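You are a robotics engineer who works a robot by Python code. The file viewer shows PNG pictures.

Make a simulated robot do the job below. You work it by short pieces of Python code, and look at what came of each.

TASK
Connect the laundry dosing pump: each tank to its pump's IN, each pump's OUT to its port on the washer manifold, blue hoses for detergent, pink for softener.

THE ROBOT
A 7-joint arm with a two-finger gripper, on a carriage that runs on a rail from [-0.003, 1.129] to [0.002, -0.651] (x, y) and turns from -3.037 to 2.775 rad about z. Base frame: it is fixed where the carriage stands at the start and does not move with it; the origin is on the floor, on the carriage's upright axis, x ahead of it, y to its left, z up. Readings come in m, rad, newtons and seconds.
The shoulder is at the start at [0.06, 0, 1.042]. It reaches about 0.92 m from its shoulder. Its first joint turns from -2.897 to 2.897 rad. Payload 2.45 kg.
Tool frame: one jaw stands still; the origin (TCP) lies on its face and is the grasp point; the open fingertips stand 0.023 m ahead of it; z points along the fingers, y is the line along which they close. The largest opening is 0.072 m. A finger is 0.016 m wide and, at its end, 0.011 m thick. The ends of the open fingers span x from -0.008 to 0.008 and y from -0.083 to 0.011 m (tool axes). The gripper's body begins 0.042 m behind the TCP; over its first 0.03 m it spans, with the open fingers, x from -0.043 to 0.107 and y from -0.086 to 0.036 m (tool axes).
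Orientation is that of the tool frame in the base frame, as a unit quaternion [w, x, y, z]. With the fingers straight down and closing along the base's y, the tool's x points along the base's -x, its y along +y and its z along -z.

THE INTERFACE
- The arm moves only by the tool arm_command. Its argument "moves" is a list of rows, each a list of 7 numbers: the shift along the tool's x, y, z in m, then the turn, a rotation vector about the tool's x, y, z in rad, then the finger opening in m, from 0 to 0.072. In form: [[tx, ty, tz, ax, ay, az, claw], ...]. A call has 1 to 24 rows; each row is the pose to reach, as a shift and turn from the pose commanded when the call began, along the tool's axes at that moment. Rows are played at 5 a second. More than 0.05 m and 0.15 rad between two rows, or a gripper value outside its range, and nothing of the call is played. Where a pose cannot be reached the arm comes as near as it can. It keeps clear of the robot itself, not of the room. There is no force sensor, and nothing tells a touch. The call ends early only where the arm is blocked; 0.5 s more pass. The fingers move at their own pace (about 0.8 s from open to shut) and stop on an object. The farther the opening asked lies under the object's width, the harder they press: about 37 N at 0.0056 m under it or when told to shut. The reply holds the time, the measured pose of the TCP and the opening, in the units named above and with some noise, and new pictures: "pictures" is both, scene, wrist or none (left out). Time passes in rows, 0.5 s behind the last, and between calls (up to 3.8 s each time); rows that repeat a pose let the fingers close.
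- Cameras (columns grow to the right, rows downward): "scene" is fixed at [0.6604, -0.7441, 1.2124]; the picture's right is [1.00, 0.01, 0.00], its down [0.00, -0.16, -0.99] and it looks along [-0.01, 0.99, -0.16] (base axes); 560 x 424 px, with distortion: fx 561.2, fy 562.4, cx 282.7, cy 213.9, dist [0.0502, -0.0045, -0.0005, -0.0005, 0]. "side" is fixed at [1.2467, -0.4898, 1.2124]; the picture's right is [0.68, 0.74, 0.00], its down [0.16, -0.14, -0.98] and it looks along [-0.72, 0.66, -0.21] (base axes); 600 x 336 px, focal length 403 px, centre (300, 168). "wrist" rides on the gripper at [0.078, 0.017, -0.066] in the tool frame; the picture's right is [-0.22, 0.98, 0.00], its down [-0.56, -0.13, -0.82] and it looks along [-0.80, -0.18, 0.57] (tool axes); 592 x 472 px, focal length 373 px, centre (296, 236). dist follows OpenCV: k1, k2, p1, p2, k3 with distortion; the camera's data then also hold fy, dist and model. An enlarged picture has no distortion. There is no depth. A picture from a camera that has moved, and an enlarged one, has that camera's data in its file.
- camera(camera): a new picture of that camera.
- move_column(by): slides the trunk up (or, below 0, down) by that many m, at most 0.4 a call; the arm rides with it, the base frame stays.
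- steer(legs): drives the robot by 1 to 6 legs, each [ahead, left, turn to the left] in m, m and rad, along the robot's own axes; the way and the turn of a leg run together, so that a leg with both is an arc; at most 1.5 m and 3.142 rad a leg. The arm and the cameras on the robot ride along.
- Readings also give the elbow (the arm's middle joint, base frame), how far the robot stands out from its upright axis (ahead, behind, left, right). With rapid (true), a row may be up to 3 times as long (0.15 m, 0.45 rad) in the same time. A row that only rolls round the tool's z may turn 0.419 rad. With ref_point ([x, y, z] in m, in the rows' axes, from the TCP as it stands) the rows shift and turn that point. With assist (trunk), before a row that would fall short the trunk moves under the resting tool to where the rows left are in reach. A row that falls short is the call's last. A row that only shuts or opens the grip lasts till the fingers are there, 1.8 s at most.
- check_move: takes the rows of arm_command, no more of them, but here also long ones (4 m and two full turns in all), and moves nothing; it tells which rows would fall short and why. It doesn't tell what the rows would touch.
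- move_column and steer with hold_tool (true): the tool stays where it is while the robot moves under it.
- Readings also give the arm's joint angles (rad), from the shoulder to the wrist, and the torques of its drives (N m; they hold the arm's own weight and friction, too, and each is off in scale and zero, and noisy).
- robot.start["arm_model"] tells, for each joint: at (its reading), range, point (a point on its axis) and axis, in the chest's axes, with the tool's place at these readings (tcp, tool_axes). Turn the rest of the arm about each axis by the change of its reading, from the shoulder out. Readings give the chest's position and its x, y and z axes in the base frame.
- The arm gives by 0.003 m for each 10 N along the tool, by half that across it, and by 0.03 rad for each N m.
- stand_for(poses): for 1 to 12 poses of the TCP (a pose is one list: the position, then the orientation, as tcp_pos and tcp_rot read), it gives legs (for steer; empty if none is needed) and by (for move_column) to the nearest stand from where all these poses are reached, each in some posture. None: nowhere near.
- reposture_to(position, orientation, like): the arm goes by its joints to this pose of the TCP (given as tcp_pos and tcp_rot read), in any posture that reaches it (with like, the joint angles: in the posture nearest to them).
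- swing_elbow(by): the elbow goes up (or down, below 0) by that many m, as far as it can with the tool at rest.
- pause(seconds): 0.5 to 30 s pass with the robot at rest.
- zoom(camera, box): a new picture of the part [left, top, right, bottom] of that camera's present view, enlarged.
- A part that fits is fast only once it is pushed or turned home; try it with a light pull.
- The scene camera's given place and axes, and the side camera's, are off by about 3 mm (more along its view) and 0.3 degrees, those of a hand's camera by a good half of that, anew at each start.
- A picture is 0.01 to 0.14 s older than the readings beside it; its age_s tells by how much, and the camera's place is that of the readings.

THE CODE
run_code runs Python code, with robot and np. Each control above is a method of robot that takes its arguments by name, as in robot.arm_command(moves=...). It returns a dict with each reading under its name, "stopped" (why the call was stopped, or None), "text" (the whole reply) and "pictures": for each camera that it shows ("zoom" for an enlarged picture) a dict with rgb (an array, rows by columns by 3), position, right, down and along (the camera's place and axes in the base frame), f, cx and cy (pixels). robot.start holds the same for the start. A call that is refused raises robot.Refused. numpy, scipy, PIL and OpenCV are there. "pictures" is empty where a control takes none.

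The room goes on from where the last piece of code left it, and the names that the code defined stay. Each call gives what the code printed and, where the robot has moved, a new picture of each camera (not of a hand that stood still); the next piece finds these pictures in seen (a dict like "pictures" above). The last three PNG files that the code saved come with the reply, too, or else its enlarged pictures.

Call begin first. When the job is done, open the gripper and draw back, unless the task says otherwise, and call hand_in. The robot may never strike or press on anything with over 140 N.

Request:
begin()

```text
The code runs in /workdir/runs/start0.
clock: 0.0
tcp_pos: [0.4675, -0.1845, 1.2297]
tcp_rot: [0.001, 0.001, 1.0, 0.0]
width: 0.0721
joint angles: [0.744, 0.222, 0.394, 1.539, -0.592, 1.674, -0.848]
joint torques: [2.06, -13.52, 0.83, -6.32, -0.2, -0.05, -0.2]
elbow: [0.1629, -0.0753, 1.4327]
trunk travel left (down, up): [-0.525, 0.065]
robot x, y, heading: [0.0002, 0.0, -0.001]
stands out: [0.532, 0.228, 1.34, 0.861]
chest position: [-0.0009, -0.0002, 1.0421]
chest axes: [[1.0, 0.0, 0.0], [0.0, 1.0, 0.0], [0.0, 0.0, 1.0]]
at 0 s; pictures: scene, wrist, side
```

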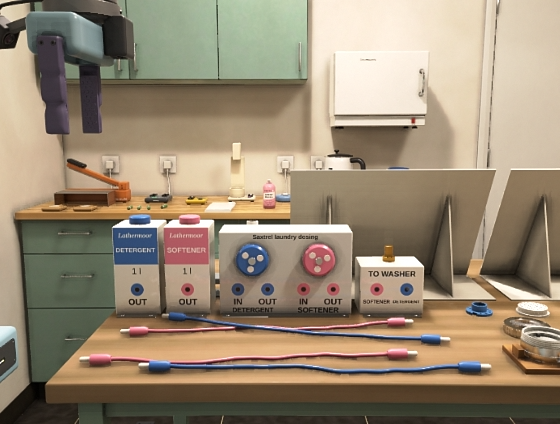

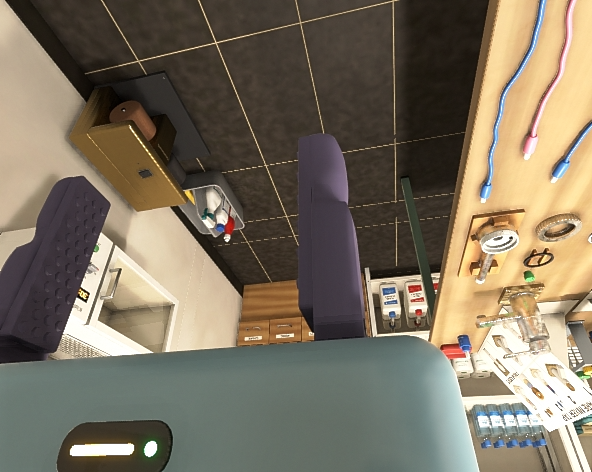

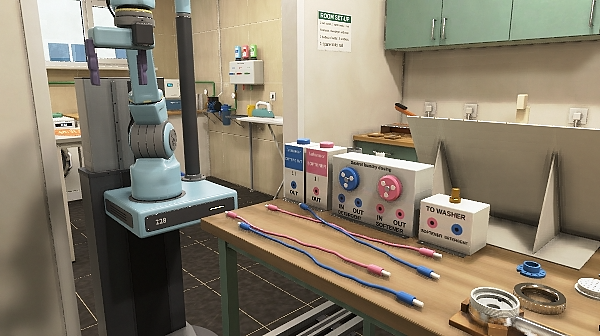

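```python
import json
print(robot.start.keys())
for k,v in robot.start.items():
    if k not in('pictures','text'): print(k,v)
for c,p in robot.start['pictures'].items():
    print(c,{k:v for k,v in p.items() if k!='rgb'})
from PIL import Image
z=robot.zoom(camera='scene',box=[100,200,280,336]); print(z['text']); print({k:v for k,v in z['pictures']['zoom'].items() if k!='rgb'})
z=robot.zoom(camera='scene',box=[270,200,450,336])
z=robot.zoom(camera='scene',box=[60,280,280,400])
```

```text
dict_keys(['stopped', 'text', 'clock', 'tcp_pos', 'tcp_rot', 'width', 'joint angles', 'joint torques', 'elbow', 'trunk travel left (down, up)', 'robot x, y, heading', 'stands out', 'chest position', 'chest axes', 'pictures', 'arm_model'])
stopped None
clock 0.0
tcp_pos [0.4675, -0.1845, 1.2297]
tcp_rot [0.001, 0.001, 1.0, 0.0]
width 0.0721
joint angles [0.744, 0.222, 0.394, 1.539, -0.592, 1.674, -0.848]
joint torques [2.06, -13.52, 0.83, -6.32, -0.2, -0.05, -0.2]
elbow [0.1629, -0.0753, 1.4327]
trunk travel left (down, up) [-0.525, 0.065]
robot x, y, heading [0.0002, 0.0, -0.001]
stands out [0.532, 0.228, 1.34, 0.861]
chest position [-0.0009, -0.0002, 1.0421]
chest axes [[1.0, 0.0, 0.0], [0.0, 1.0, 0.0], [0.0, 0.0, 1.0]]
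arm_model {'at': [0.74281, 0.22148, 0.39444, 1.53903, -0.59149, 1.67447, -0.84771], 'range': [[-2.86234, 2.86234], [-1.46608, 2.05949], [-2.56563, 2.56563], [0.03491, 2.56563], [-2.86234, 2.86234], [-2.86234, 2.86234], [-3.00197, 3.00197]], 'point': [[0.06, 0.0, -0.1684], [0.06, 0.0, 0.0], [0.0797, -0.0181, 0.1188], [0.161, -0.0728, 0.3882], [0.2624, -0.1124, 0.4079], [0.4669, -0.1853, 0.3701], [0.467, -0.1852, 0.3001]], 'axis': [[0.0, 0.0, -1.0], [0.6764, 0.7365, 0.0], [0.1619, -0.1486, 0.9756], [0.3483, 0.9336, 0.0844], [0.928, -0.3307, -0.1718], [0.6505, 0.5724, -0.4991], [0.0011, 0.0006, -1.0]], 'slides': [False, False, False, False, False, False, False], 'tcp': [0.4671, -0.1852, 0.1885], 'tool_axes': [[-1.0, 0.0013, -0.0011], [0.0013, 1.0, 0.0006], [0.0011, 0.0006, -1.0]]}
scene {'position': array([ 0.6604, -0.7441,  1.2124]), 'right': array([0.9999, 0.0144, 0.    ]), 'down': array([ 0.0023, -0.1585, -0.9874]), 'along': array([-0.0142,  0.9873, -0.1585]), 'f': 561.2, 'cx': 282.7, 'cy': 213.9, 'fy': 562.4, 'dist': array([ 0.0502, -0.0045, -0.0005, -0.0005,  0.    ]), 'model': 'radial', 'age_s': 0.076}
wrist {'position': array([ 0.389 , -0.1682,  1.2962]), 'right': array([0.2199, 0.9755, 0.0014]), 'down': array([ 0.5588, -0.1272,  0.8195]), 'along': array([ 0.7996, -0.1794, -0.5731]), 'f': 372.6, 'cx': 296.0, 'cy': 236.0, 'age_s': 0.026}
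side {'position': array([ 1.2467, -0.4898,  1.2124]), 'right': array([0.6754, 0.7375, 0.    ]), 'down': array([ 0.1557, -0.1426, -0.9775]), 'along': array([-0.7209,  0.6601, -0.2111]), 'f': 403.0, 'cx': 300.0, 'cy': 168.0, 'age_s': 0.045}
3.10 times; it has an f, cx and cy of its own
{'position': array([ 0.6604, -0.7441,  1.2124]), 'right': array([0.9999, 0.0144, 0.    ]), 'down': array([ 0.0023, -0.1585, -0.9874]), 'along': array([-0.0142,  0.9873, -0.1585]), 'f': 1740.5, 'cx': 565.6, 'cy': 42.9, 'age_s': 0.076}
at 0 s; pictures: 002_zoom.png, 003_zoom.png, 004_zoom.png
```

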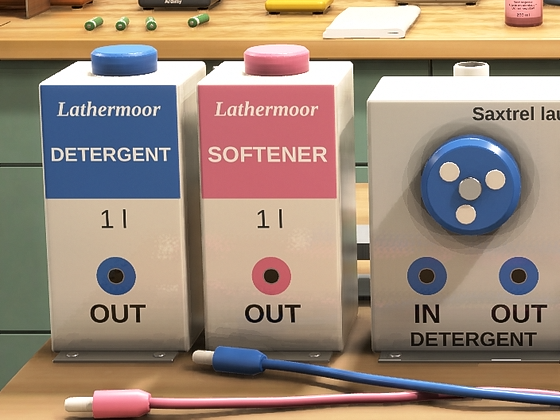

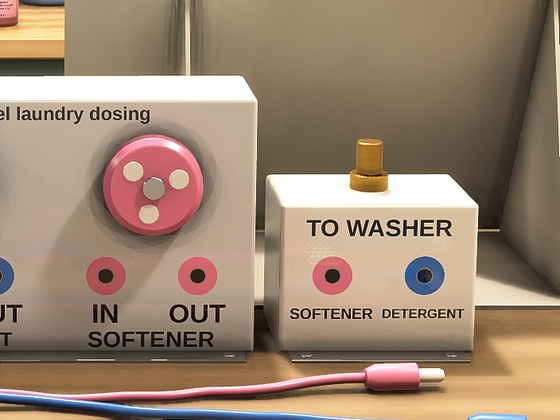

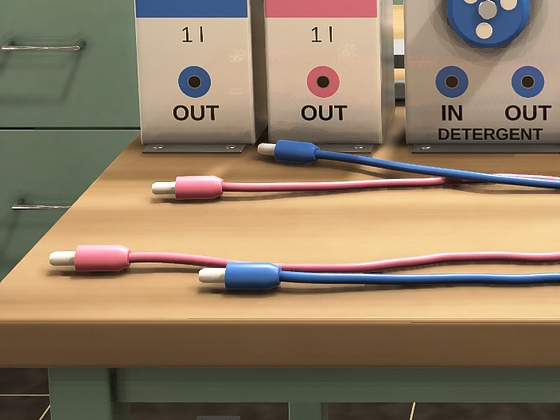

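```python
import os
print(os.getcwd(), os.listdir('.'))
Z={}
def zoom(cam,box,name=None):
    z=robot.zoom(camera=cam,box=box)['pictures']['zoom']
    if name: Z[name]=z
    print(name,cam,box,z['rgb'].shape,z['f'],z['cx'],z['cy'])
    return z
zoom('side',[270,130,390,230],'s1')
zoom('side',[370,160,490,260],'s2')
zoom('side',[200,180,440,320],'s3')
```

```text
/workdir/runs/start0 ['now.json', '.link', '.new', '.mark', '.shown', 'printed.txt', 'pics']
s1 side [270, 130, 390, 230] (336, 600, 3) 1354.2 199.2 127.7
s2 side [370, 160, 490, 260] (336, 600, 3) 1354.2 -136.8 26.9
s3 side [200, 180, 440, 320] (336, 600, 3) 967.3 252.0 -28.8
at 0 s; pictures: 005_zoom.png, 006_zoom.png, 007_zoom.png
```

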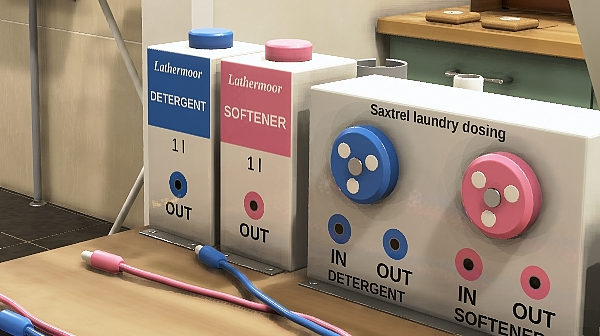

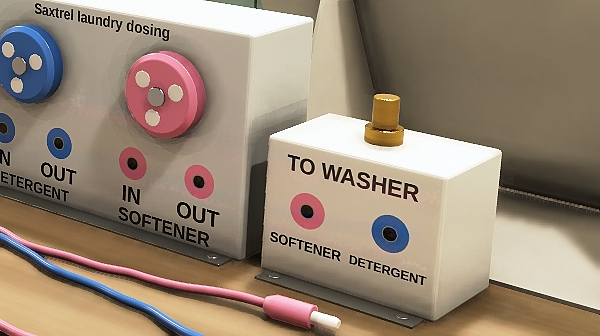

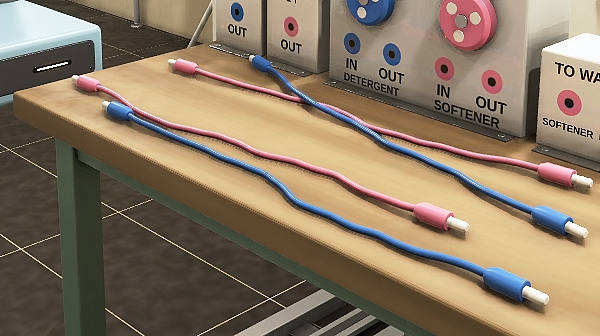

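```python
import cv2
from scipy.spatial.transform import Rotation as Rot
np.set_printoptions(precision=4,suppress=True,linewidth=160)
zoom('scene',[100,200,280,336],'c1');zoom('scene',[270,200,450,336],'c2');zoom('scene',[60,280,280,400],'c3');zoom('scene',[300,280,520,400],'c4')
def ray(p,u,v):
    if p.get('dist') is not None:
        K=np.array([[p['f'],0,p['cx']],[0,p.get('fy',p['f']),p['cy']],[0,0,1]])
        x,y=cv2.undistortPoints(np.array([[[u,v]]],float),K,np.array(p['dist']))[0,0]
    else:
        x=(u-p['cx'])/p['f']; y=(v-p['cy'])/p.get('fy',p['f'])
    d=np.array(p['along'])+x*np.array(p['right'])+y*np.array(p['down'])
    return np.array(p['position']),d/np.linalg.norm(d)
def tri(*obs):
    A=np.zeros((3,3));b=np.zeros(3);R=[]
    for p,u,v in obs:
        o,d=ray(p,u,v);M=np.eye(3)-np.outer(d,d);A+=M;b+=M@o;R.append((o,M))
    X=np.linalg.solve(A,b)
    return X,[round(float(np.linalg.norm(M@(X-o))),4) for o,M in R]
def proj(p,X):
    X=np.atleast_2d(X)-np.array(p['position'])
    c=np.stack([X@p['right'],X@p['down'],X@p['along']],1)
    if p.get('dist') is not None:
        K=np.array([[p['f'],0,p['cx']],[0,p.get('fy',p['f']),p['cy']],[0,0,1]])
        return cv2.projectPoints(c,np.zeros(3),np.zeros(3),K,np.array(p['dist']))[0][:,0]
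    return np.stack([p['cx']+p['f']*c[:,0]/c[:,2],p['cy']+p.get('fy',p['f'])*c[:,1]/c[:,2]],1)
def onplane(p,u,v,ax,val):
    o,d=ray(p,u,v);return o+d*(val-o[ax])/d[ax]
ports={'tD':((Z['c1'],116,275.5),(Z['s1'],178,185)),'tS':((Z['c1'],271.5,275.5),(Z['s1'],254,205)),
'Din':((Z['c1'],426.5,275.5),(Z['s1'],339,228)),'Dout':((Z['c1'],518,275.5),(Z['s1'],395,244)),
'Sin':((Z['c2'],106,275.5),(Z['s2'],132,164)),'Sout':((Z['c2'],197,275.5),(Z['s2'],199,182)),
'wS':((Z['c2'],332,275.5),(Z['s2'],307,211)),'wD':((Z['c2'],424,275.5),(Z['s2'],390,234))}
for k,v in ports.items(): print(k,tri(*v))
print('pinkFar L tip',tri((Z['c3'],152,188),(Z['s3'],168,62)))
print('blueFar L tip',tri((Z['c3'],259,149),(Z['s3'],249,58)))
print('pinkNear L tip',tri((Z['c3'],49,258),(Z['s3'],72,78)))
print('blueNear L tip',tri((Z['c3'],199,275),(Z['s3'],102,104)))
```

```text
c1 scene [100, 200, 280, 336] (420, 560, 3) 1740.5 565.6 42.9
c2 scene [270, 200, 450, 336] (420, 560, 3) 1740.5 41.2 42.9
c3 scene [60, 280, 280, 400] (420, 560, 3) 1441.2 566.7 -111.3
c4 scene [300, 280, 520, 400] (420, 560, 3) 1441.2 -44.3 -111.3
tD (array([0.3683, 0.2883, 0.9037]), [0.0028, 0.0028])
tS (array([0.4642, 0.2889, 0.9043]), [0.0031, 0.0031])
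Din (array([0.5597, 0.2891, 0.9047]), [0.0032, 0.0032])
Dout (array([0.6159, 0.2901, 0.9043]), [0.0029, 0.0029])
Sin (array([0.685 , 0.2889, 0.9048]), [0.0026, 0.0026])
Sout (array([0.7409, 0.2906, 0.9045]), [0.0027, 0.0027])
wS (array([0.8235, 0.2905, 0.9051]), [0.0029, 0.0029])
wD (array([0.8799, 0.2913, 0.905 ]), [0.0028, 0.0028])
pinkFar L tip (array([0.3673, 0.1795, 0.8617]), [0.0025, 0.0025])
blueFar L tip (array([0.4213, 0.2605, 0.8615]), [0.0031, 0.0031])
pinkNear L tip (array([0.3405, 0.0637, 0.8617]), [0.0022, 0.0022])
blueNear L tip (array([0.4365, 0.0396, 0.8624]), [0.0022, 0.0022])
at 0 s; pictures: 009_zoom.png, 010_zoom.png, 011_zoom.png
```

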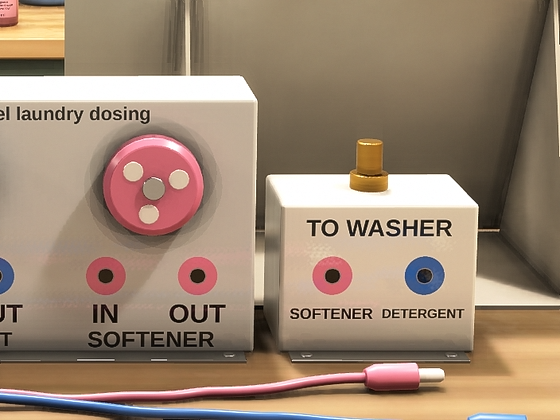

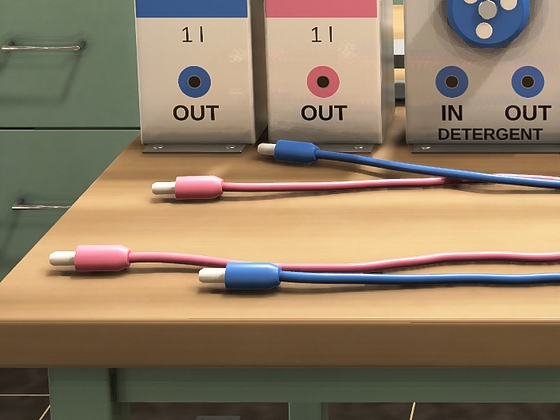

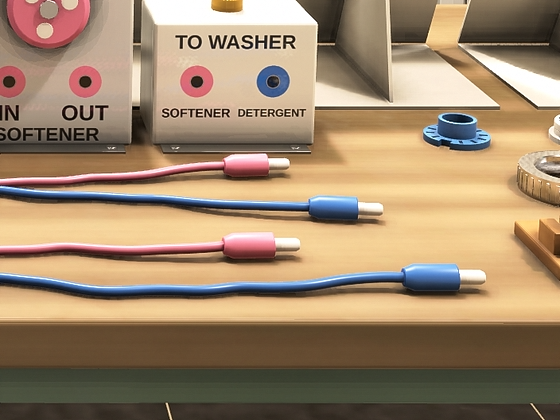

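```python
zoom('scene',[0,0,190,144],'g1');zoom('side',[50,0,210,90],'g2');zoom('side',[320,150,420,206],'s4')
```

```text
g1 scene [0, 0, 190, 144] (420, 560, 3) 1650.2 824.9 621.9
g2 side [50, 0, 210, 90] (336, 600, 3) 1504.7 934.7 627.2
s4 side [320, 150, 420, 206] (336, 600, 3) 2418.2 -120.0 108.0
at 0 s; pictures: 012_zoom.png, 013_zoom.png, 014_zoom.png
```

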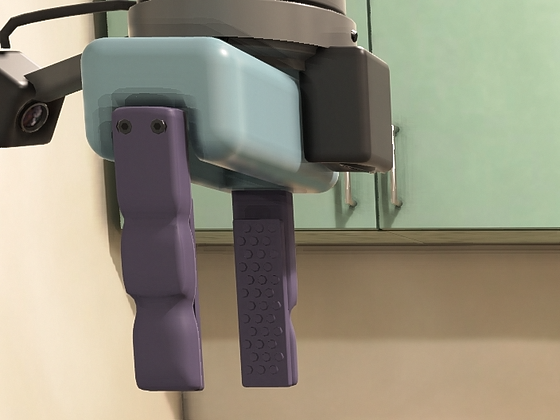

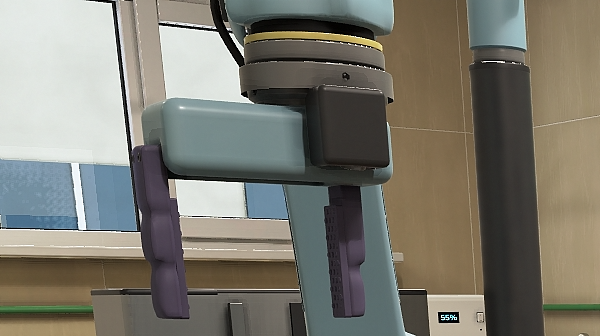

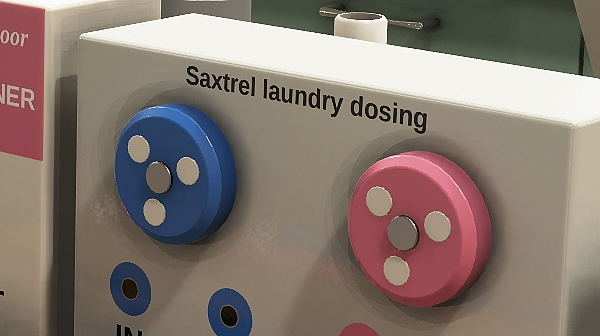

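```python
print('hub blue',tri((Z['c1'],471,188),(Z['s4'],158,178)))
print('hub pink',tri((Z['c2'],153.5,188),(Z['s4'],402,233)))
print('roller',tri((Z['c2'],149,214),(Z['s4'],396,271)))
def q2R(q): return Rot.from_quat([q[1],q[2],q[3],q[0]]).as_matrix()
def R2q(R):
    q=Rot.from_matrix(R).as_quat(); return [float(q[3]),float(q[0]),float(q[1]),float(q[2])]
class S: pass
st=S()
def upd(r):
    st.r=r; st.pm=np.array(r['tcp_pos']); st.Rm=q2R(r['tcp_rot']); st.q=np.array(r['joint angles']); st.w=r['width']
def sync():
    st.p=st.pm.copy(); st.R=st.Rm.copy()
upd(robot.start); sync(); st.g=0.072
def mkrows(wps,step=0.04,astep=0.12,p0=None,R0=None):
    p0=st.p if p0 is None else p0; R0=st.R if R0 is None else R0
    out=[];pa,Ra=p0,R0
    for (pb,Rb,g) in wps:
        pb=np.array(pb,float)
        rv=Rot.from_matrix(Ra.T@Rb).as_rotvec()
        n=max(1,int(np.ceil(max(np.linalg.norm(pb-pa)/step,np.linalg.norm(rv)/astep)-1e-9)))
        for i in range(1,n+1):
            out.append((pa+(pb-pa)*i/n,Ra@Rot.from_rotvec(rv*i/n).as_matrix(),g))
        pa,Ra=pb,Rb
    return out
def rel(poses,p0,R0):
    return [[*map(float,R0.T@(p-p0)),*map(float,Rot.from_matrix(R0.T@R).as_rotvec()),float(g)] for p,R,g in poses]
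def play(poses,pictures=None,verbose=True):
    i=0
    while i<len(poses):
        ch=[]
        for ps in poses[i:i+24]:
            if ch and np.linalg.norm(Rot.from_matrix(st.R.T@ps[1]).as_rotvec())>2.8: break
            ch.append(ps)
        i+=len(ch)
        kw={}
        if pictures and i>=len(poses): kw['pictures']=pictures
        r=robot.arm_command(moves=rel(ch,st.p,st.R),**kw); upd(r)
        st.p,st.R,st.g=ch[-1][0].copy(),ch[-1][1].copy(),ch[-1][2]
        e=st.pm-st.p; ea=Rot.from_matrix(st.Rm@st.R.T).as_rotvec()
        if r['stopped'] or np.linalg.norm(e)>0.006:
            print('STOP/short:',r['stopped'],'\n',r['text'],'\nerr',e,ea)
            raise RuntimeError('stopped')
    if verbose: print('at',st.pm,'err',e,ea,'w',st.w,'q',st.q)
    return r
def go(p=None,R=None,g=None,step=0.04,astep=0.12,**kw):
    return play(mkrows([(st.p if p is None else p,st.R if R is None else R,st.g if g is None else g)],step,astep),**kw)
def chk(wps):
    r=robot.check_move(moves=rel([(np.array(p,float),R,g) for p,R,g in wps],st.p,st.R)); print(r['text']); return r
Rd=np.diag([-1.,1,-1])
chk([([0.66,-0.25,1.14],Rd,0.072)])
go([0.66,-0.25,1.14],Rd,0.03)
print(st.r['text'])
zoom('scene',[110,0,410,226],'g1');zoom('side',[0,0,240,135],'g2')
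```

```text
hub blue (array([0.5888, 0.2729, 0.9633]), [0.0025, 0.0025])
hub pink (array([0.7129, 0.2743, 0.9635]), [0.0026, 0.0026])
roller (array([0.7103, 0.2751, 0.9473]), [0.0027, 0.0027])
every row is in reach
at [ 0.66   -0.2494  1.1415] err [0.     0.0006 0.0015] [ 0.     0.    -0.002] w 0.0299 q [ 0.494  0.85   0.29   0.731 -0.84   1.927 -0.923]
clock: 1.7
tcp_pos: [0.66, -0.2494, 1.1415]
tcp_rot: [0.0, 0.001, 1.0, 0.0]
width: 0.0299
joint angles: [0.494, 0.85, 0.29, 0.731, -0.84, 1.927, -0.923]
joint torques: [2.55, -24.83, 1.43, -6.42, -0.08, -0.15, -0.24]
elbow: [0.3557, -0.1481, 1.2841]
joints allow a turn about the tool's z of: [4.189, -2.094]
trunk travel left (down, up): [-0.525, 0.065]
robot x, y, heading: [0.0002, 0.0, -0.001]
stands out: [0.726, 0.228, 1.34, 0.861]
chest position: [-0.0013, -0.0001, 1.0421]
chest axes: [[1.0, 0.0, 0.0004], [0.0, 1.0, -0.0001], [-0.0004, 0.0001, 1.0]]
g1 scene [110, 0, 410, 226] (420, 560, 3) 1051.9 321.9 397.1
g2 side [0, 0, 240, 135] (336, 600, 3) 1003.1 746.7 418.1
at 2 s; pictures: scene, wrist, side, 017_zoom.png, 018_zoom.png
```

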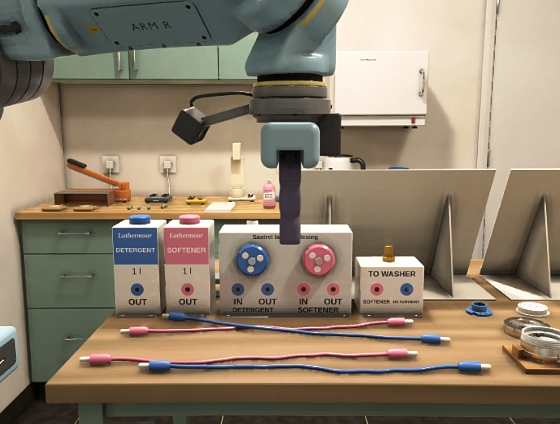

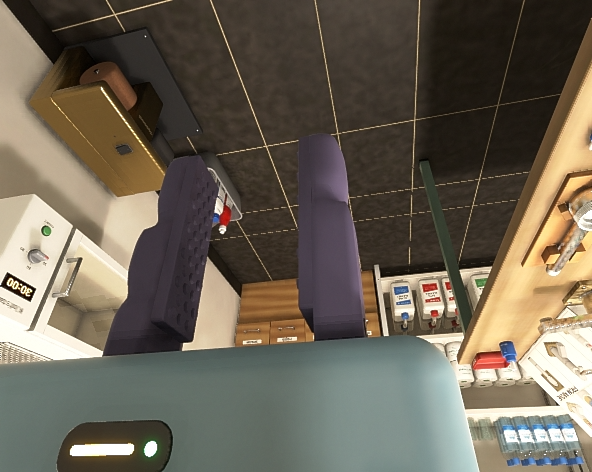

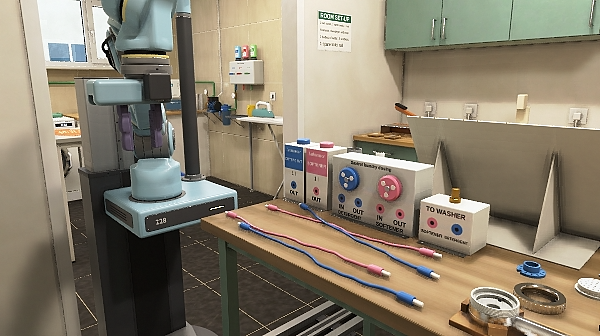

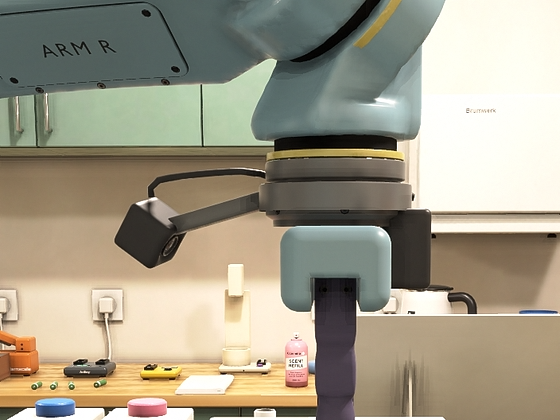

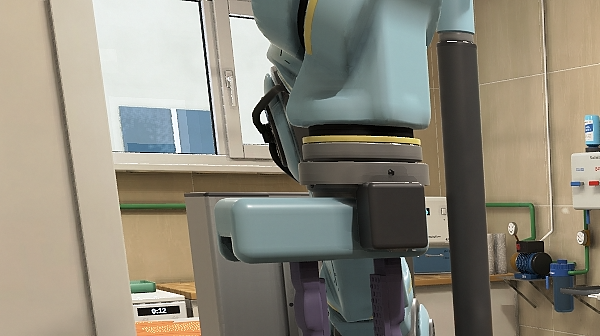

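```python
def T(p,u,v,ty):
    X=onplane(p,u,v,1,st.pm[1]+ty); return st.Rm.T@(X-st.pm)
g=Z['g1']
for n,u,v,ty in [('cam low',150,268,0.017),('cam left',113,240,0.01),('cam right',183,235,.01),('cam top',155,197,.017),('black BR',430,286,-0.015),('black TR',430,210,-0.015),('blue BR',390,311,-0.075),('blue BL',281,311,-0.075),('flange R',411,210,0),('flange L',260,210,0),('wrist R',420,138,0),('wrist L',252,138,0),('j6 R',445,0,0)]:
    print(n,T(g,u,v,ty))
s=seen['scene']
print('fingertip',T(s,290,244,-0.035))
zoom('scene',[200,100,400,252],'g3')
```

```text
cam low [ 0.0903  0.0168 -0.0519]
cam left [ 0.1063  0.0098 -0.0654]
cam right [ 0.0729  0.0099 -0.0677]
cam top [ 0.087   0.0168 -0.0857]
black BR [-0.0426 -0.0149 -0.045 ]
black TR [-0.042  -0.0149 -0.079 ]
blue BR [-0.0217 -0.075  -0.0383]
blue BL [ 0.0218 -0.075  -0.0383]
flange R [-0.0345  0.0001 -0.0792]
flange L [ 0.0354 -0.0001 -0.0793]
wrist R [-0.0382  0.0001 -0.1117]
wrist L [ 0.0388 -0.0001 -0.1118]
j6 R [-0.0485  0.0001 -0.172 ]
fingertip [ 0.     -0.035   0.0283]
g3 scene [200, 100, 400, 252] (420, 560, 3) 1557.3 232.0 314.5
at 2 s; pictures: 020_zoom.png
```

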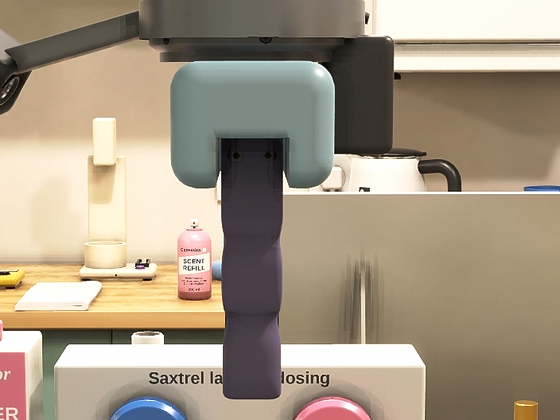

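```python
from scipy.optimize import least_squares
AM=robot.start['arm_model']
at=np.array(AM['at']);PT=np.array(AM['point']);AX=np.array(AM['axis']);AX/=np.linalg.norm(AX,axis=1)[:,None];RG=np.array(AM['range'])
T0R=np.array(AM['tool_axes']).T;T0p=np.array(AM['tcp'])
def rodr(a,t):
    K=np.array([[0,-a[2],a[1]],[a[2],0,-a[0]],[-a[1],a[0],0]]);return np.eye(3)+np.sin(t)*K+(1-np.cos(t))*K@K
def fk(q,chest=(0,0,1.0421),full=False):
    R=np.eye(3);t=np.array(chest,float);pts=[];axs=[]
    for i in range(7):
        pts.append(R@PT[i]+t);axs.append(R@AX[i])
        Ri=rodr(AX[i],q[i]-at[i]);t=t+R@(PT[i]-Ri@PT[i]);R=R@Ri
    if full: return R@T0p+t,R@T0R,np.array(pts),np.array(axs)
    return R@T0p+t,R@T0R
print(fk(st.q),st.pm)
def ik(p,R,q0,chest,it=60):
    q=np.array(q0,float)
    for k in range(it):
        pp,RR,pts,axs=fk(q,chest,True)
        e=np.r_[p-pp,0.2*Rot.from_matrix(R@RR.T).as_rotvec()]
        if np.linalg.norm(e)<1e-4: break
        J=np.vstack([np.cross(axs,pp-pts).T,0.2*axs.T])
        dq=J.T@np.linalg.solve(J@J.T+1e-4*np.eye(6),e)
        dq*=min(1,0.4/np.abs(dq).max())
        q=np.clip(q+dq,RG[:,0],RG[:,1])
    return q,np.linalg.norm(e)
TH=np.radians(35)
def Rplug(d,th=TH,roll=0.):
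    """tool orientation for a plug whose tip points along d"""
    d=np.array(d,float);d/=np.linalg.norm(d)
    up=np.array([0,0,1.])-d[2]*d;up/=np.linalg.norm(up)
    z=np.sin(th)*d-np.cos(th)*up; x=-(np.cos(th)*d+np.sin(th)*up)
    R=np.stack([x,np.cross(z,x),z],1)
    return rodr(d,-roll)@R
GP=np.array([0,-0.008,0.015])
def yawd(deg): return np.array([np.cos(np.radians(deg)),np.sin(np.radians(deg)),0])
print(Rplug([0,1,0],roll=0.6))
rng=np.random.default_rng(0)
def sols(G,R,chest,n=40):
    out=[]
    for i in range(n):
        q0=rng.uniform(RG[:,0],RG[:,1]);q0[0]=rng.uniform(-1,1);q0[1]=rng.uniform(0,1);q0[2]=rng.uniform(-.8,.8)
        q,e=ik(np.array(G)-R@GP,R,q0,chest)
        if e<3e-4:
            el=fk(q,chest,True)[2][3]
            out.append((el[2],q))
    out.sort(key=lambda a:-a[0]);return out
for cy in (0.0,0.15):
  print('carriage y',cy)
  for n,G,R in [('L pick',[0.45,0.25,0.862],Rplug(yawd(170))),('R pick',[0.88,0.15,0.862],Rplug(yawd(0))),('tD',[0.368,0.272,0.905],Rplug([0,1,0])),('Dout',[0.616,0.272,0.905],Rplug([0,1,0])),('Sout',[0.741,0.272,0.905],Rplug([0,1,0])),('wS',[0.8235,0.272,0.905],Rplug([0,1,0],roll=0.45)),('wD',[0.88,0.272,0.905],Rplug([0,1,0],roll=0.75))]:
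    s=sols(G,R,(0,cy,1.06))
    print(n,len(s))
    for sg in (1,-1):
        ss=[a for a in s if np.sign(a[1][5])==sg]
        if ss: print('   ',round(ss[0][0],3),ss[0][1])
```

```text
(array([ 0.6616, -0.2505,  1.1417]), array([[-1.    ,  0.0027, -0.0004],
       [ 0.0027,  1.    ,  0.0006],
       [ 0.0004,  0.0006, -1.    ]])) [ 0.66   -0.2494  1.1415]
[[ 0.3239 -0.8253  0.4625]
 [-0.8192  0.      0.5736]
 [-0.4734 -0.5646 -0.6761]]
carriage y 0.0
L pick 26
    1.277 [-0.5134  0.9157 -0.1419  1.6779  0.0909  1.3514  3.002 ]
    1.275 [-0.2736  0.9228  0.2189  1.6782 -2.5995 -1.2564  0.8369]
R pick 26
    1.094 [-0.183   1.3945  0.1623  0.5179 -0.6187  0.7638  0.2233]
    1.093 [-0.1726  1.3966  0.2088  0.5176  2.8623 -0.7707 -2.5012]
tD 22
    1.363 [-0.0249  0.6513  0.5678  2.4149  2.0299  0.2848  3.002 ]
    1.379 [-0.3629  0.5773  0.1509  2.415  -1.1318 -0.5505  0.3552]
Dout 22
    1.289 [-0.1544  0.8811  0.2029  1.5823  0.5558  0.7607 -2.0977]
    1.292 [-0.2743  0.871   0.0134  1.5823 -1.9807 -0.8611  1.3494]
Sout 27
    1.185 [-0.2027  1.1644  0.0767  0.9003  0.2951  1.2    -1.9914]
    1.186 [-0.2446  1.1631 -0.0315  0.901  -2.0657 -1.2362  1.778 ]
wS 27
    1.154 [-0.1843  1.2446  0.1287  0.7846  0.45    0.7953 -2.1566]
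    1.155 [-0.2243  1.2418  0.0111  0.785  -2.124  -0.8321  1.3546]
wD 34
    1.098 [-0.2424  1.3831 -0.0814  0.5572  0.8625  0.6849 -2.4499]
    1.098 [-0.2377  1.3825 -0.0623  0.5578 -1.9498 -0.6788  1.0476]
carriage y 0.15
L pick 28
    1.299 [-0.1492  0.8507 -0.0072  1.8444 -0.1239  1.2273  2.9548]
    1.299 [-0.1459  0.8504 -0.0026  1.8444 -2.5917 -1.2264  0.4935]
R pick 23
    1.135 [ 0.0033  1.2918  0.0452  0.7472 -0.2325  0.5713 -0.087 ]
    1.132 [ 0.0742  1.3025  0.2657  0.7471  2.8623 -0.5971 -2.7584]
tD 27
    1.384 [-0.2762  0.5632 -0.2913  2.5387  1.2977  0.8917  2.9984]
    1.387 [ 0.0639  0.5469  0.1123  2.5386 -1.4663 -0.6418  0.2732]
Dout 37
    1.304 [-0.1183  0.8375 -0.1527  1.6784  0.7014  1.0704 -2.5867]
    1.305 [ 0.0027  0.8318  0.0294  1.6784 -2.03   -0.9654  1.1861]
Sout 27
    1.209 [ 0.0089  1.1033  0.0513  1.0386  0.291   1.283  -2.249 ]
    1.209 [ 0.0167  1.1035  0.0689  1.0388 -2.1544 -1.2764  1.613 ]
wS 27
    1.18 [-0.0731  1.1779 -0.1476  0.9413  0.7931  1.0064 -2.6034]
    1.182 [-0.0155  1.1736 -0.0049  0.9416 -1.9777 -0.9403  1.1044]
wD 31
    1.134 [ 0.0691  1.2979  0.2464  0.7736  0.6711  0.6855 -2.6808]
    1.136 [-0.0554  1.2905 -0.1256  0.7739 -1.6527 -0.8385  0.7366]
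at 2 s; pictures: none, as the robot has not moved
```

```python
go([0.62,-0.05,1.12],Rd,0.072)
R1=Rplug([0,1,0],th=np.radians(10))
chk([([0.62,0.0,1.10],R1,0.072),([0.60,0.12,1.0],R1,0.072)])
go([0.62,0.0,1.10],R1)
go([0.60,0.12,1.0],R1)
for i in range(4):
    r=robot.camera(camera='wrist');p=r['pictures']['wrist'];print(r.get('tcp_pos'),{k:v for k,v in p.items() if k!='rgb'})
print(r['text'])
```

```text
at [ 0.6188 -0.0495  1.1214] err [-0.0012  0.0005  0.0014] [-0.     0.    -0.002] w 0.0715 q [ 0.333  0.564  0.401  1.358 -0.658  1.501 -0.356]
every row is in reach
at [ 0.6195 -0.0007  1.1015] err [-0.0005 -0.0007  0.0015] [-0.0018 -0.0001  0.0014] w 0.0715 q [ 0.527  0.67   0.805  1.405 -0.73   1.45  -1.733]
at [0.5981 0.1208 1.0008] err [-0.0019  0.0008  0.0008] [-0.0004  0.0015 -0.0013] w 0.0715 q [ 0.33   0.752  0.787  1.62  -0.721  1.089 -1.318]
None {'position': array([0.5801, 0.0329, 1.051 ]), 'right': array([-0.9756,  0.216 ,  0.0403]), 'down': array([0.1282, 0.4104, 0.9028]), 'along': array([ 0.1784,  0.8859, -0.4281]), 'f': 372.6, 'cx': 296.0, 'cy': 236.0, 'age_s': 0.05}
None {'position': array([0.5801, 0.0329, 1.051 ]), 'right': array([-0.9756,  0.216 ,  0.0403]), 'down': array([0.1282, 0.4104, 0.9028]), 'along': array([ 0.1784,  0.8859, -0.4281]), 'f': 372.6, 'cx': 296.0, 'cy': 236.0, 'age_s': 0.05}
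None {'position': array([0.5801, 0.0329, 1.051 ]), 'right': array([-0.9756,  0.216 ,  0.0403]), 'down': array([0.1282, 0.4104, 0.9028]), 'along': array([ 0.1784,  0.8859, -0.4281]), 'f': 372.6, 'cx': 296.0, 'cy': 236.0, 'age_s': 0.05}
None {'position': array([0.5801, 0.0329, 1.051 ]), 'right': array([-0.9756,  0.216 ,  0.0403]), 'down': array([0.1282, 0.4104, 0.9028]), 'along': array([ 0.1784,  0.8859, -0.4281]), 'f': 372.6, 'cx': 296.0, 'cy': 236.0, 'age_s': 0.05}
taken
at 8 s; pictures: scene, wrist, side
```

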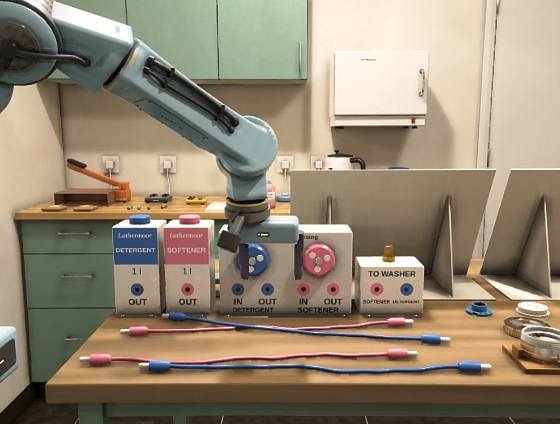

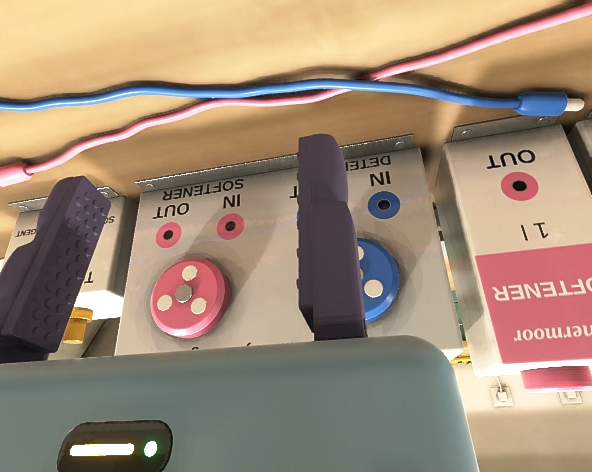

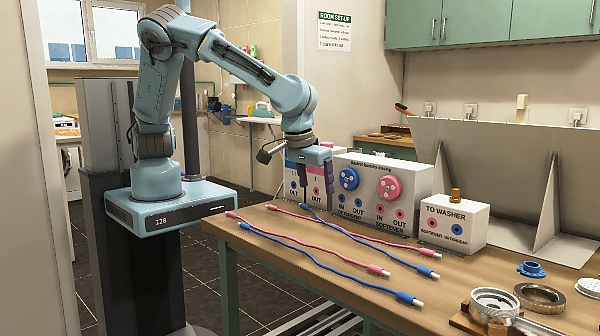

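```python
for i in range(5):
    r=robot.pause(seconds=0.5);upd(r);p=robot.camera(camera='wrist')['pictures']['wrist'];print(r['tcp_pos'],r['tcp_rot'],p['position'],p['along'],p['right'],r['joint angles'])
PN=['tD','tS','Din','Dout','Sin','Sout','wS','wD']
PCOL=dict(zip(PN,'bpbbpppb'))
P={k:tri(*ports[k])[0] for k in PN}
def rectify(p,c,e1,e2,half=(0.02,0.02),res=0.0002):
    nx=int(2*half[0]/res)+1;ny=int(2*half[1]/res)+1
    a,b=np.meshgrid(np.linspace(-half[0],half[0],nx),np.linspace(-half[1],half[1],ny))
    X=np.array(c)+a.reshape(-1,1)*np.array(e1)+b.reshape(-1,1)*np.array(e2)
    uv=proj(p,X).reshape(ny,nx,2).astype(np.float32)
    return cv2.remap(np.ascontiguousarray(p['rgb']),uv[...,0]-PO,uv[...,1]-PO,cv2.INTER_CUBIC)
PO=0.5  # pixel index = coordinate - 0.5
from scipy.ndimage import map_coordinates,gaussian_filter1d
def chroma(im,col):
    im=im.astype(float)+5;s=im.sum(2)
    return (im[...,2]-im[...,0])/s if col=='b' else (im[...,0]-im[...,1])/s
def ring(p,k,c=None,dbg=None):
    c=P[k] if c is None else c
    if (c-p['position'])@p['along']<0.05: return None
    uv=proj(p,c)[0];H,W=p['rgb'].shape[:2]
    if not(20<uv[0]<W-20 and 20<uv[1]<H-20): return None
    im=rectify(p,c,[1,0,0],[0,0,-1],(0.024,0.024))
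    ch=chroma(im,PCOL[k])
    m=(ch>(0.15 if PCOL[k]=='b' else 0.14)).astype(np.uint8)
    n,lab,stt,cen=cv2.connectedComponentsWithStats(m)
    if n<2: return None
    j=1+np.argmax(stt[1:,4])
    if stt[j,4]<6000 or stt[j,4]>13000: return None
    c0=cen[j]
    L=im.astype(float)[...,1 if PCOL[k]=='p' else 0]
    for it in range(2):
        pts=[];rr=np.arange(42,78,0.5)
        for a in np.linspace(0,2*np.pi,72,endpoint=False):
            pr=map_coordinates(L,[c0[1]+rr*np.sin(a),c0[0]+rr*np.cos(a)],order=1)
            gr=gaussian_filter1d(pr,3,order=1);i=np.argmax(gr)
            pts.append([c0[0]+rr[i]*np.cos(a),c0[1]+rr[i]*np.sin(a)])
        pts=np.array(pts)
        f=least_squares(lambda x:np.hypot(*(pts-x[:2]).T)-x[2],[*c0,60],loss='soft_l1',f_scale=0.5);c0=f.x[:2]
    rms=np.sqrt(np.mean(f.fun**2))
    if dbg is not None:
        d=im.copy();cv2.circle(d,(int(round(c0[0])),int(round(c0[1]))),int(round(f.x[2])),(0,255,0),1);dbg.append(d)
    X=c+np.array([c0[0]-120,0,-(c0[1]-120)])*0.0002
    return proj(p,X)[0],X,f.x[2]*0.0002,rms
dbg=[]
for k in PN: print(k,ring(p,k,dbg=dbg))
Image.fromarray(np.hstack(dbg)).save('dbg.png')
```

```text
[0.5981, 0.1206, 1.0012] [0.061, -0.704, 0.705, 0.062] [0.5801 0.0326 1.0513] [ 0.1785  0.8862 -0.4276] [-0.9756  0.2158  0.0398] [0.33, 0.75, 0.787, 1.62, -0.719, 1.089, -1.319]
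[0.5982, 0.1205, 1.0012] [0.061, -0.704, 0.705, 0.062] [0.5801 0.0326 1.0514] [ 0.1784  0.8862 -0.4277] [-0.9756  0.2157  0.0398] [0.33, 0.75, 0.787, 1.62, -0.719, 1.091, -1.319]
[0.5981, 0.1205, 1.0012] [0.061, -0.704, 0.705, 0.062] [0.5801 0.0326 1.0513] [ 0.1784  0.8861 -0.4277] [-0.9756  0.2157  0.0398] [0.33, 0.75, 0.787, 1.62, -0.719, 1.091, -1.319]
[0.5981, 0.1205, 1.0012] [0.061, -0.704, 0.705, 0.062] [0.5801 0.0326 1.0513] [ 0.1784  0.8862 -0.4277] [-0.9756  0.2157  0.0398] [0.33, 0.75, 0.787, 1.62, -0.719, 1.091, -1.319]
[0.5982, 0.1205, 1.0012] [0.061, -0.704, 0.705, 0.062] [0.5801 0.0326 1.0513] [ 0.1784  0.8862 -0.4277] [-0.9756  0.2157  0.0398] [0.33, 0.75, 0.787, 1.62, -0.719, 1.091, -1.319]
tD None
tS (array([519.2941, 185.6481]), array([0.467 , 0.2889, 0.911 ]), np.float64(0.01203592328739533), np.float64(0.35772848782225314))
Din (array([383.8552, 204.5361]), array([0.5624, 0.2891, 0.9107]), np.float64(0.012056540506455257), np.float64(0.4446854367783798))
Dout None
Sin (array([230.5359, 225.8078]), array([0.6862, 0.2889, 0.9107]), np.float64(0.011995032561770183), np.float64(0.5155884816450793))
Sout (array([168.6332, 234.4143]), array([0.7429, 0.2906, 0.9097]), np.float64(0.011994798117651528), np.float64(0.6134102622981562))
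wS None
wD None
at 11 s; pictures: scene, wrist, side, dbg.png
```

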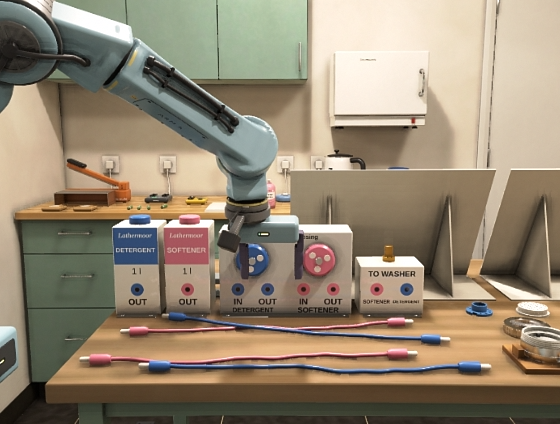

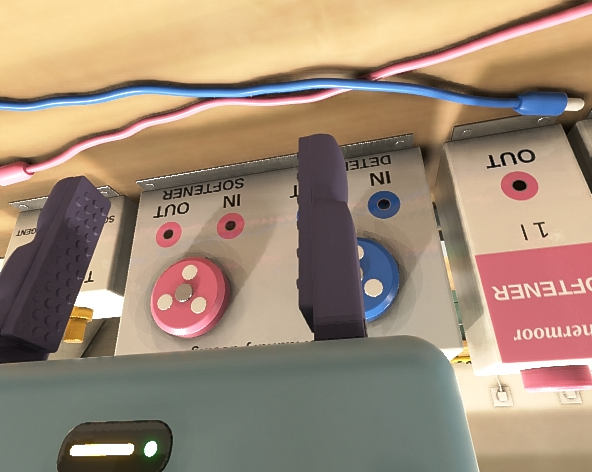

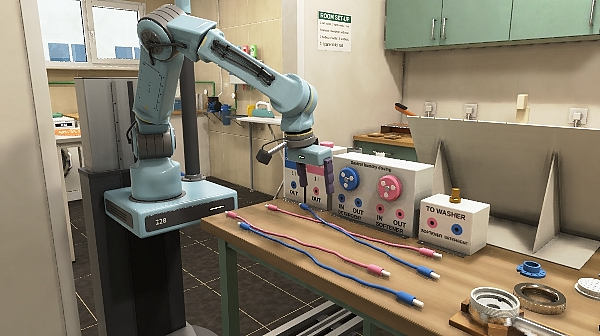

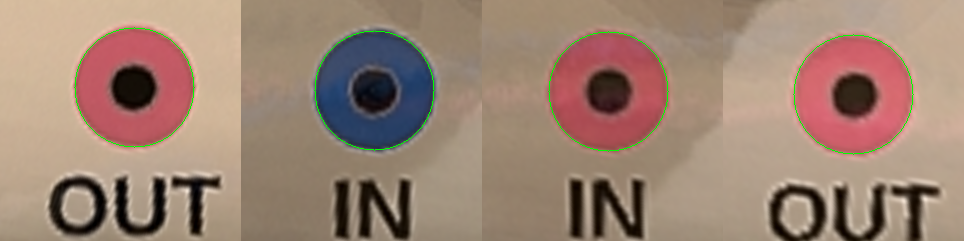

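```python
import itertools
def boxpts(x,y,z): return np.array(list(itertools.product(x,y,z)))
GB={'cam':np.array([[a,y,b] for a,b in [(0.090,-0.055),(0.107,-0.069),(0.073,-0.072),(0.087,-0.09)] for y in (0.0,0.036)]),
'black':boxpts([-0.043],[-0.018,0.022],[-0.049,-0.083]),'blue':boxpts([-0.022,0.022],[-0.086,0.03],[-0.042,-0.075]),
'fing':boxpts([-0.008,0.008],[-0.083,0.011],[0.023]),'wrist':boxpts([-0.045,0.045],[-0.045,0.045],[-0.11,-0.22])}
def clear(p,R):
    return {k:(round(float((p+v@R.T)[:,2].min()),4),round(float((p+v@R.T)[:,1].max()),4)) for k,v in GB.items()}
def safe(p,R,zmin=0.89,ymax=0.25):
    c=clear(np.array(p),R);return all(a>zmin and b<ymax for a,b in c.values())
views=[]
def view():
    r=robot.pause(seconds=0.5);upd(r)
    p=robot.camera(camera='wrist')['pictures']['wrist']
    obs={}
    for k in PN:
        o=ring(p,k)
        if o is not None and o[3]<1.2: obs[k]=o
    views.append((p,obs,st.q.copy()))
    print({k:np.round(o[1],4).tolist() for k,o in obs.items()})
    return p
view()
rad=np.radians
plan=[([0.56,0.14,0.96],90,25,0),([0.46,0.14,0.96],90,25,0),([0.50,0.12,0.98],120,15,0),([0.50,0.14,0.98],60,15,0),([0.62,0.14,0.97],50,20,10),([0.70,0.16,0.95],70,25,25),([0.76,0.16,0.96],70,25,40),([0.84,0.17,0.96],90,25,42),([0.72,0.12,0.98],105,15,25),([0.62,0.12,0.98],115,15,0),([0.55,0.15,0.97],90,20,-25)]
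for p_,yw,th,ro in plan:
    R=Rplug(yawd(yw),rad(th),rad(ro));print(p_,yw,th,ro,safe(p_,R))
chk([(p_,Rplug(yawd(yw),rad(th),rad(ro)),0.072) for p_,yw,th,ro in plan])
```

```text
{'tS': [0.467, 0.2889, 0.911], 'Din': [0.5624, 0.2891, 0.9107], 'Sin': [0.6862, 0.2889, 0.9106], 'Sout': [0.7429, 0.2906, 0.9096]}
[0.56, 0.14, 0.96] 90 25 0 True
[0.46, 0.14, 0.96] 90 25 0 True
[0.5, 0.12, 0.98] 120 15 0 True
[0.5, 0.14, 0.98] 60 15 0 True
[0.62, 0.14, 0.97] 50 20 10 True
[0.7, 0.16, 0.95] 70 25 25 True
[0.76, 0.16, 0.96] 70 25 40 True
[0.84, 0.17, 0.96] 90 25 42 True
[0.72, 0.12, 0.98] 105 15 25 True
[0.62, 0.12, 0.98] 115 15 0 True
[0.55, 0.15, 0.97] 90 20 -25 True
every row is in reach
at 11 s; pictures: scene, wrist, side
```

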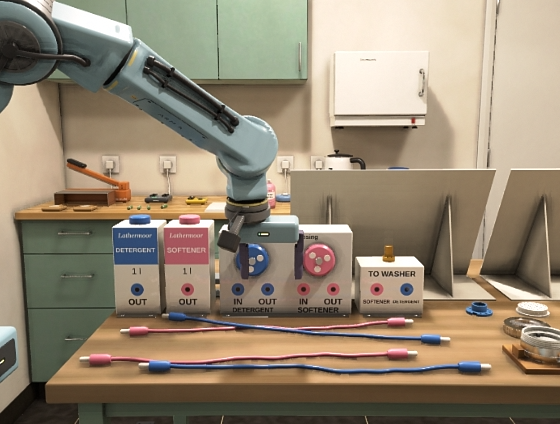

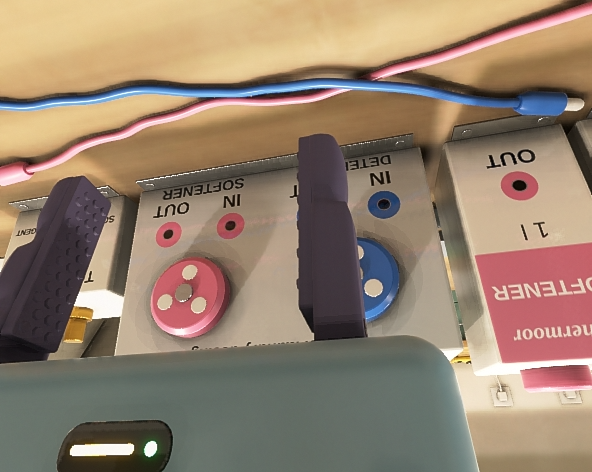

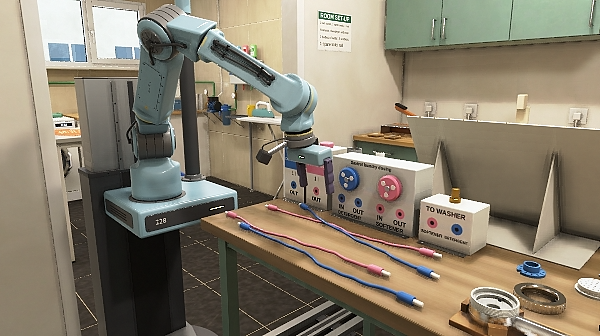

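```python
for k in PN: P[k][2]=0.910;P[k][0]+=0.002
for p_,yw,th,ro in plan:
    R=Rplug(yawd(yw),rad(th),rad(ro))
    go(p_,R); view()
ims=[cv2.resize(v[0]['rgb'],(296,236),interpolation=cv2.INTER_AREA) for v in views]
Image.fromarray(np.vstack([np.hstack(ims[i:i+4]) for i in (0,4,8)])).save('dbg.png')
print(st.r['text'])
```

```text
at [0.5594 0.1394 0.9615] err [-0.0006 -0.0006  0.0015] [-0.0013  0.0014  0.0003] w 0.0715 q [ 0.489  0.831  0.934  1.826 -0.548  0.773 -1.288]
{'tS': [0.4678, 0.2889, 0.912], 'Dout': [0.6196, 0.2901, 0.9115], 'Sin': [0.687, 0.2889, 0.9118]}
at [0.4582 0.1392 0.9586] err [-0.0018 -0.0008 -0.0014] [-0.003   0.0031 -0.0008] w 0.0715 q [ 0.588  0.686  0.995  2.18  -0.463  0.517 -1.157]
{'tD': [0.3746, 0.2883, 0.9109], 'Din': [0.5651, 0.2891, 0.9104], 'Dout': [0.6216, 0.2901, 0.9101]}
at [0.4981 0.1191 0.98  ] err [-0.0019 -0.0009  0.    ] [-0.0003  0.0046  0.0004] w 0.0715 q [ 0.527  0.744  1.012  1.93  -0.742  1.014 -1.682]
{'tD': [0.3706, 0.2883, 0.9102], 'tS': [0.4664, 0.2889, 0.9099], 'Din': [0.5623, 0.2891, 0.9098]}
at [0.5002 0.1388 0.9807] err [ 0.0002 -0.0012  0.0007] [0.0064 0.0036 0.0019] w 0.0715 q [ 0.323  0.531  0.717  2.073 -0.48   0.555 -0.611]
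{'tS': [0.4699, 0.2889, 0.9119], 'Din': [0.5646, 0.2891, 0.9118], 'Sin': [0.6871, 0.2889, 0.912], 'Sout': [0.7445, 0.2906, 0.9112]}
at [0.6194 0.1417 0.9718] err [-0.0006  0.0017  0.0018] [0.0036 0.0039 0.0028] w 0.0715 q [ 0.091  0.648  0.445  1.796 -0.59   0.463 -0.396]
{'Dout': [0.6209, 0.2901, 0.9114], 'Sin': [0.6879, 0.2889, 0.9118]}
at [0.6994 0.1586 0.9519] err [-0.0006 -0.0014  0.0019] [ 0.     -0.0016  0.0025] w 0.0715 q [ 0.106  0.815  0.476  1.618 -0.752  0.26  -0.625]
{'Sin': [0.6883, 0.2889, 0.911], 'Sout': [0.7447, 0.2906, 0.9104], 'wS': [0.8269, 0.2905, 0.9104], 'wD': [0.8837, 0.2913, 0.91]}
at [0.7581 0.1602 0.9606] err [-0.0019  0.0002  0.0006] [ 0.0017  0.0009 -0.0006] w 0.0715 q [-0.161  0.838  0.086  1.503 -0.752  0.002 -0.44 ]
{'Sout': [0.7435, 0.2906, 0.9106]}
at [0.8383 0.1689 0.9615] err [-0.0017 -0.0011  0.0015] [-0.0016 -0.0007  0.0012] w 0.0715 q [ 0.197  1.203  0.86   1.011 -0.853  0.478 -1.4  ]
{'Sout': [0.7403, 0.2906, 0.9097], 'wS': [0.8232, 0.2905, 0.9098]}
at [0.7187 0.119  0.9802] err [-0.0013 -0.001   0.0002] [-0.0008 -0.002  -0.0038] w 0.0715 q [ 0.38   0.974  0.892  1.403 -0.826  0.754 -1.562]
{'Din': [0.561, 0.2891, 0.9095], 'Dout': [0.6171, 0.2901, 0.9091], 'wS': [0.8247, 0.2905, 0.9089], 'wD': [0.8816, 0.2913, 0.9085]}
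at [0.6199 0.1193 0.9809] err [-0.0001 -0.0007  0.0009] [ 0.0045  0.004  -0.0005] w 0.0715 q [ 0.36   0.909  0.883  1.468 -0.801  1.271 -1.831]
{'tD': [0.3701, 0.2883, 0.911], 'tS': [0.4659, 0.2889, 0.9106], 'Dout': [0.6184, 0.2901, 0.9099], 'Sin': [0.6868, 0.2889, 0.9104]}
at [0.549  0.1488 0.9717] err [-0.001  -0.0012  0.0017] [-0.0034  0.0019  0.0028] w 0.0715 q [ 0.351  0.916  0.86   1.566 -0.581  1.4   -1.433]
{'tD': [0.3736, 0.2883, 0.9126], 'tS': [0.4694, 0.2889, 0.9124], 'Din': [0.5653, 0.2891, 0.9123], 'Dout': [0.622, 0.2901, 0.9119], 'Sin': [0.6897, 0.2889, 0.9124]}
clock: 31.2
tcp_pos: [0.5495, 0.1491, 0.9712]
tcp_rot: [-0.032, -0.654, 0.705, 0.271]
width: 0.0715
joint angles: [0.349, 0.918, 0.86, 1.564, -0.581, 1.401, -1.435]
joint torques: [1.85, -21.57, 6.09, -4.56, 0.38, 0.27, -0.24]
elbow: [0.3881, -0.0929, 1.267]
trunk travel left (down, up): [-0.525, 0.065]
robot x, y, heading: [0.0002, 0.0, -0.001]
stands out: [0.682, 0.228, 1.34, 0.861]
chest position: [-0.0008, -0.0006, 1.0423]
chest axes: [[1.0, 0.0, 0.0], [0.0, 1.0, 0.0], [0.0, 0.0, 1.0]]
at 31 s; pictures: scene, wrist, side, dbg.png
```

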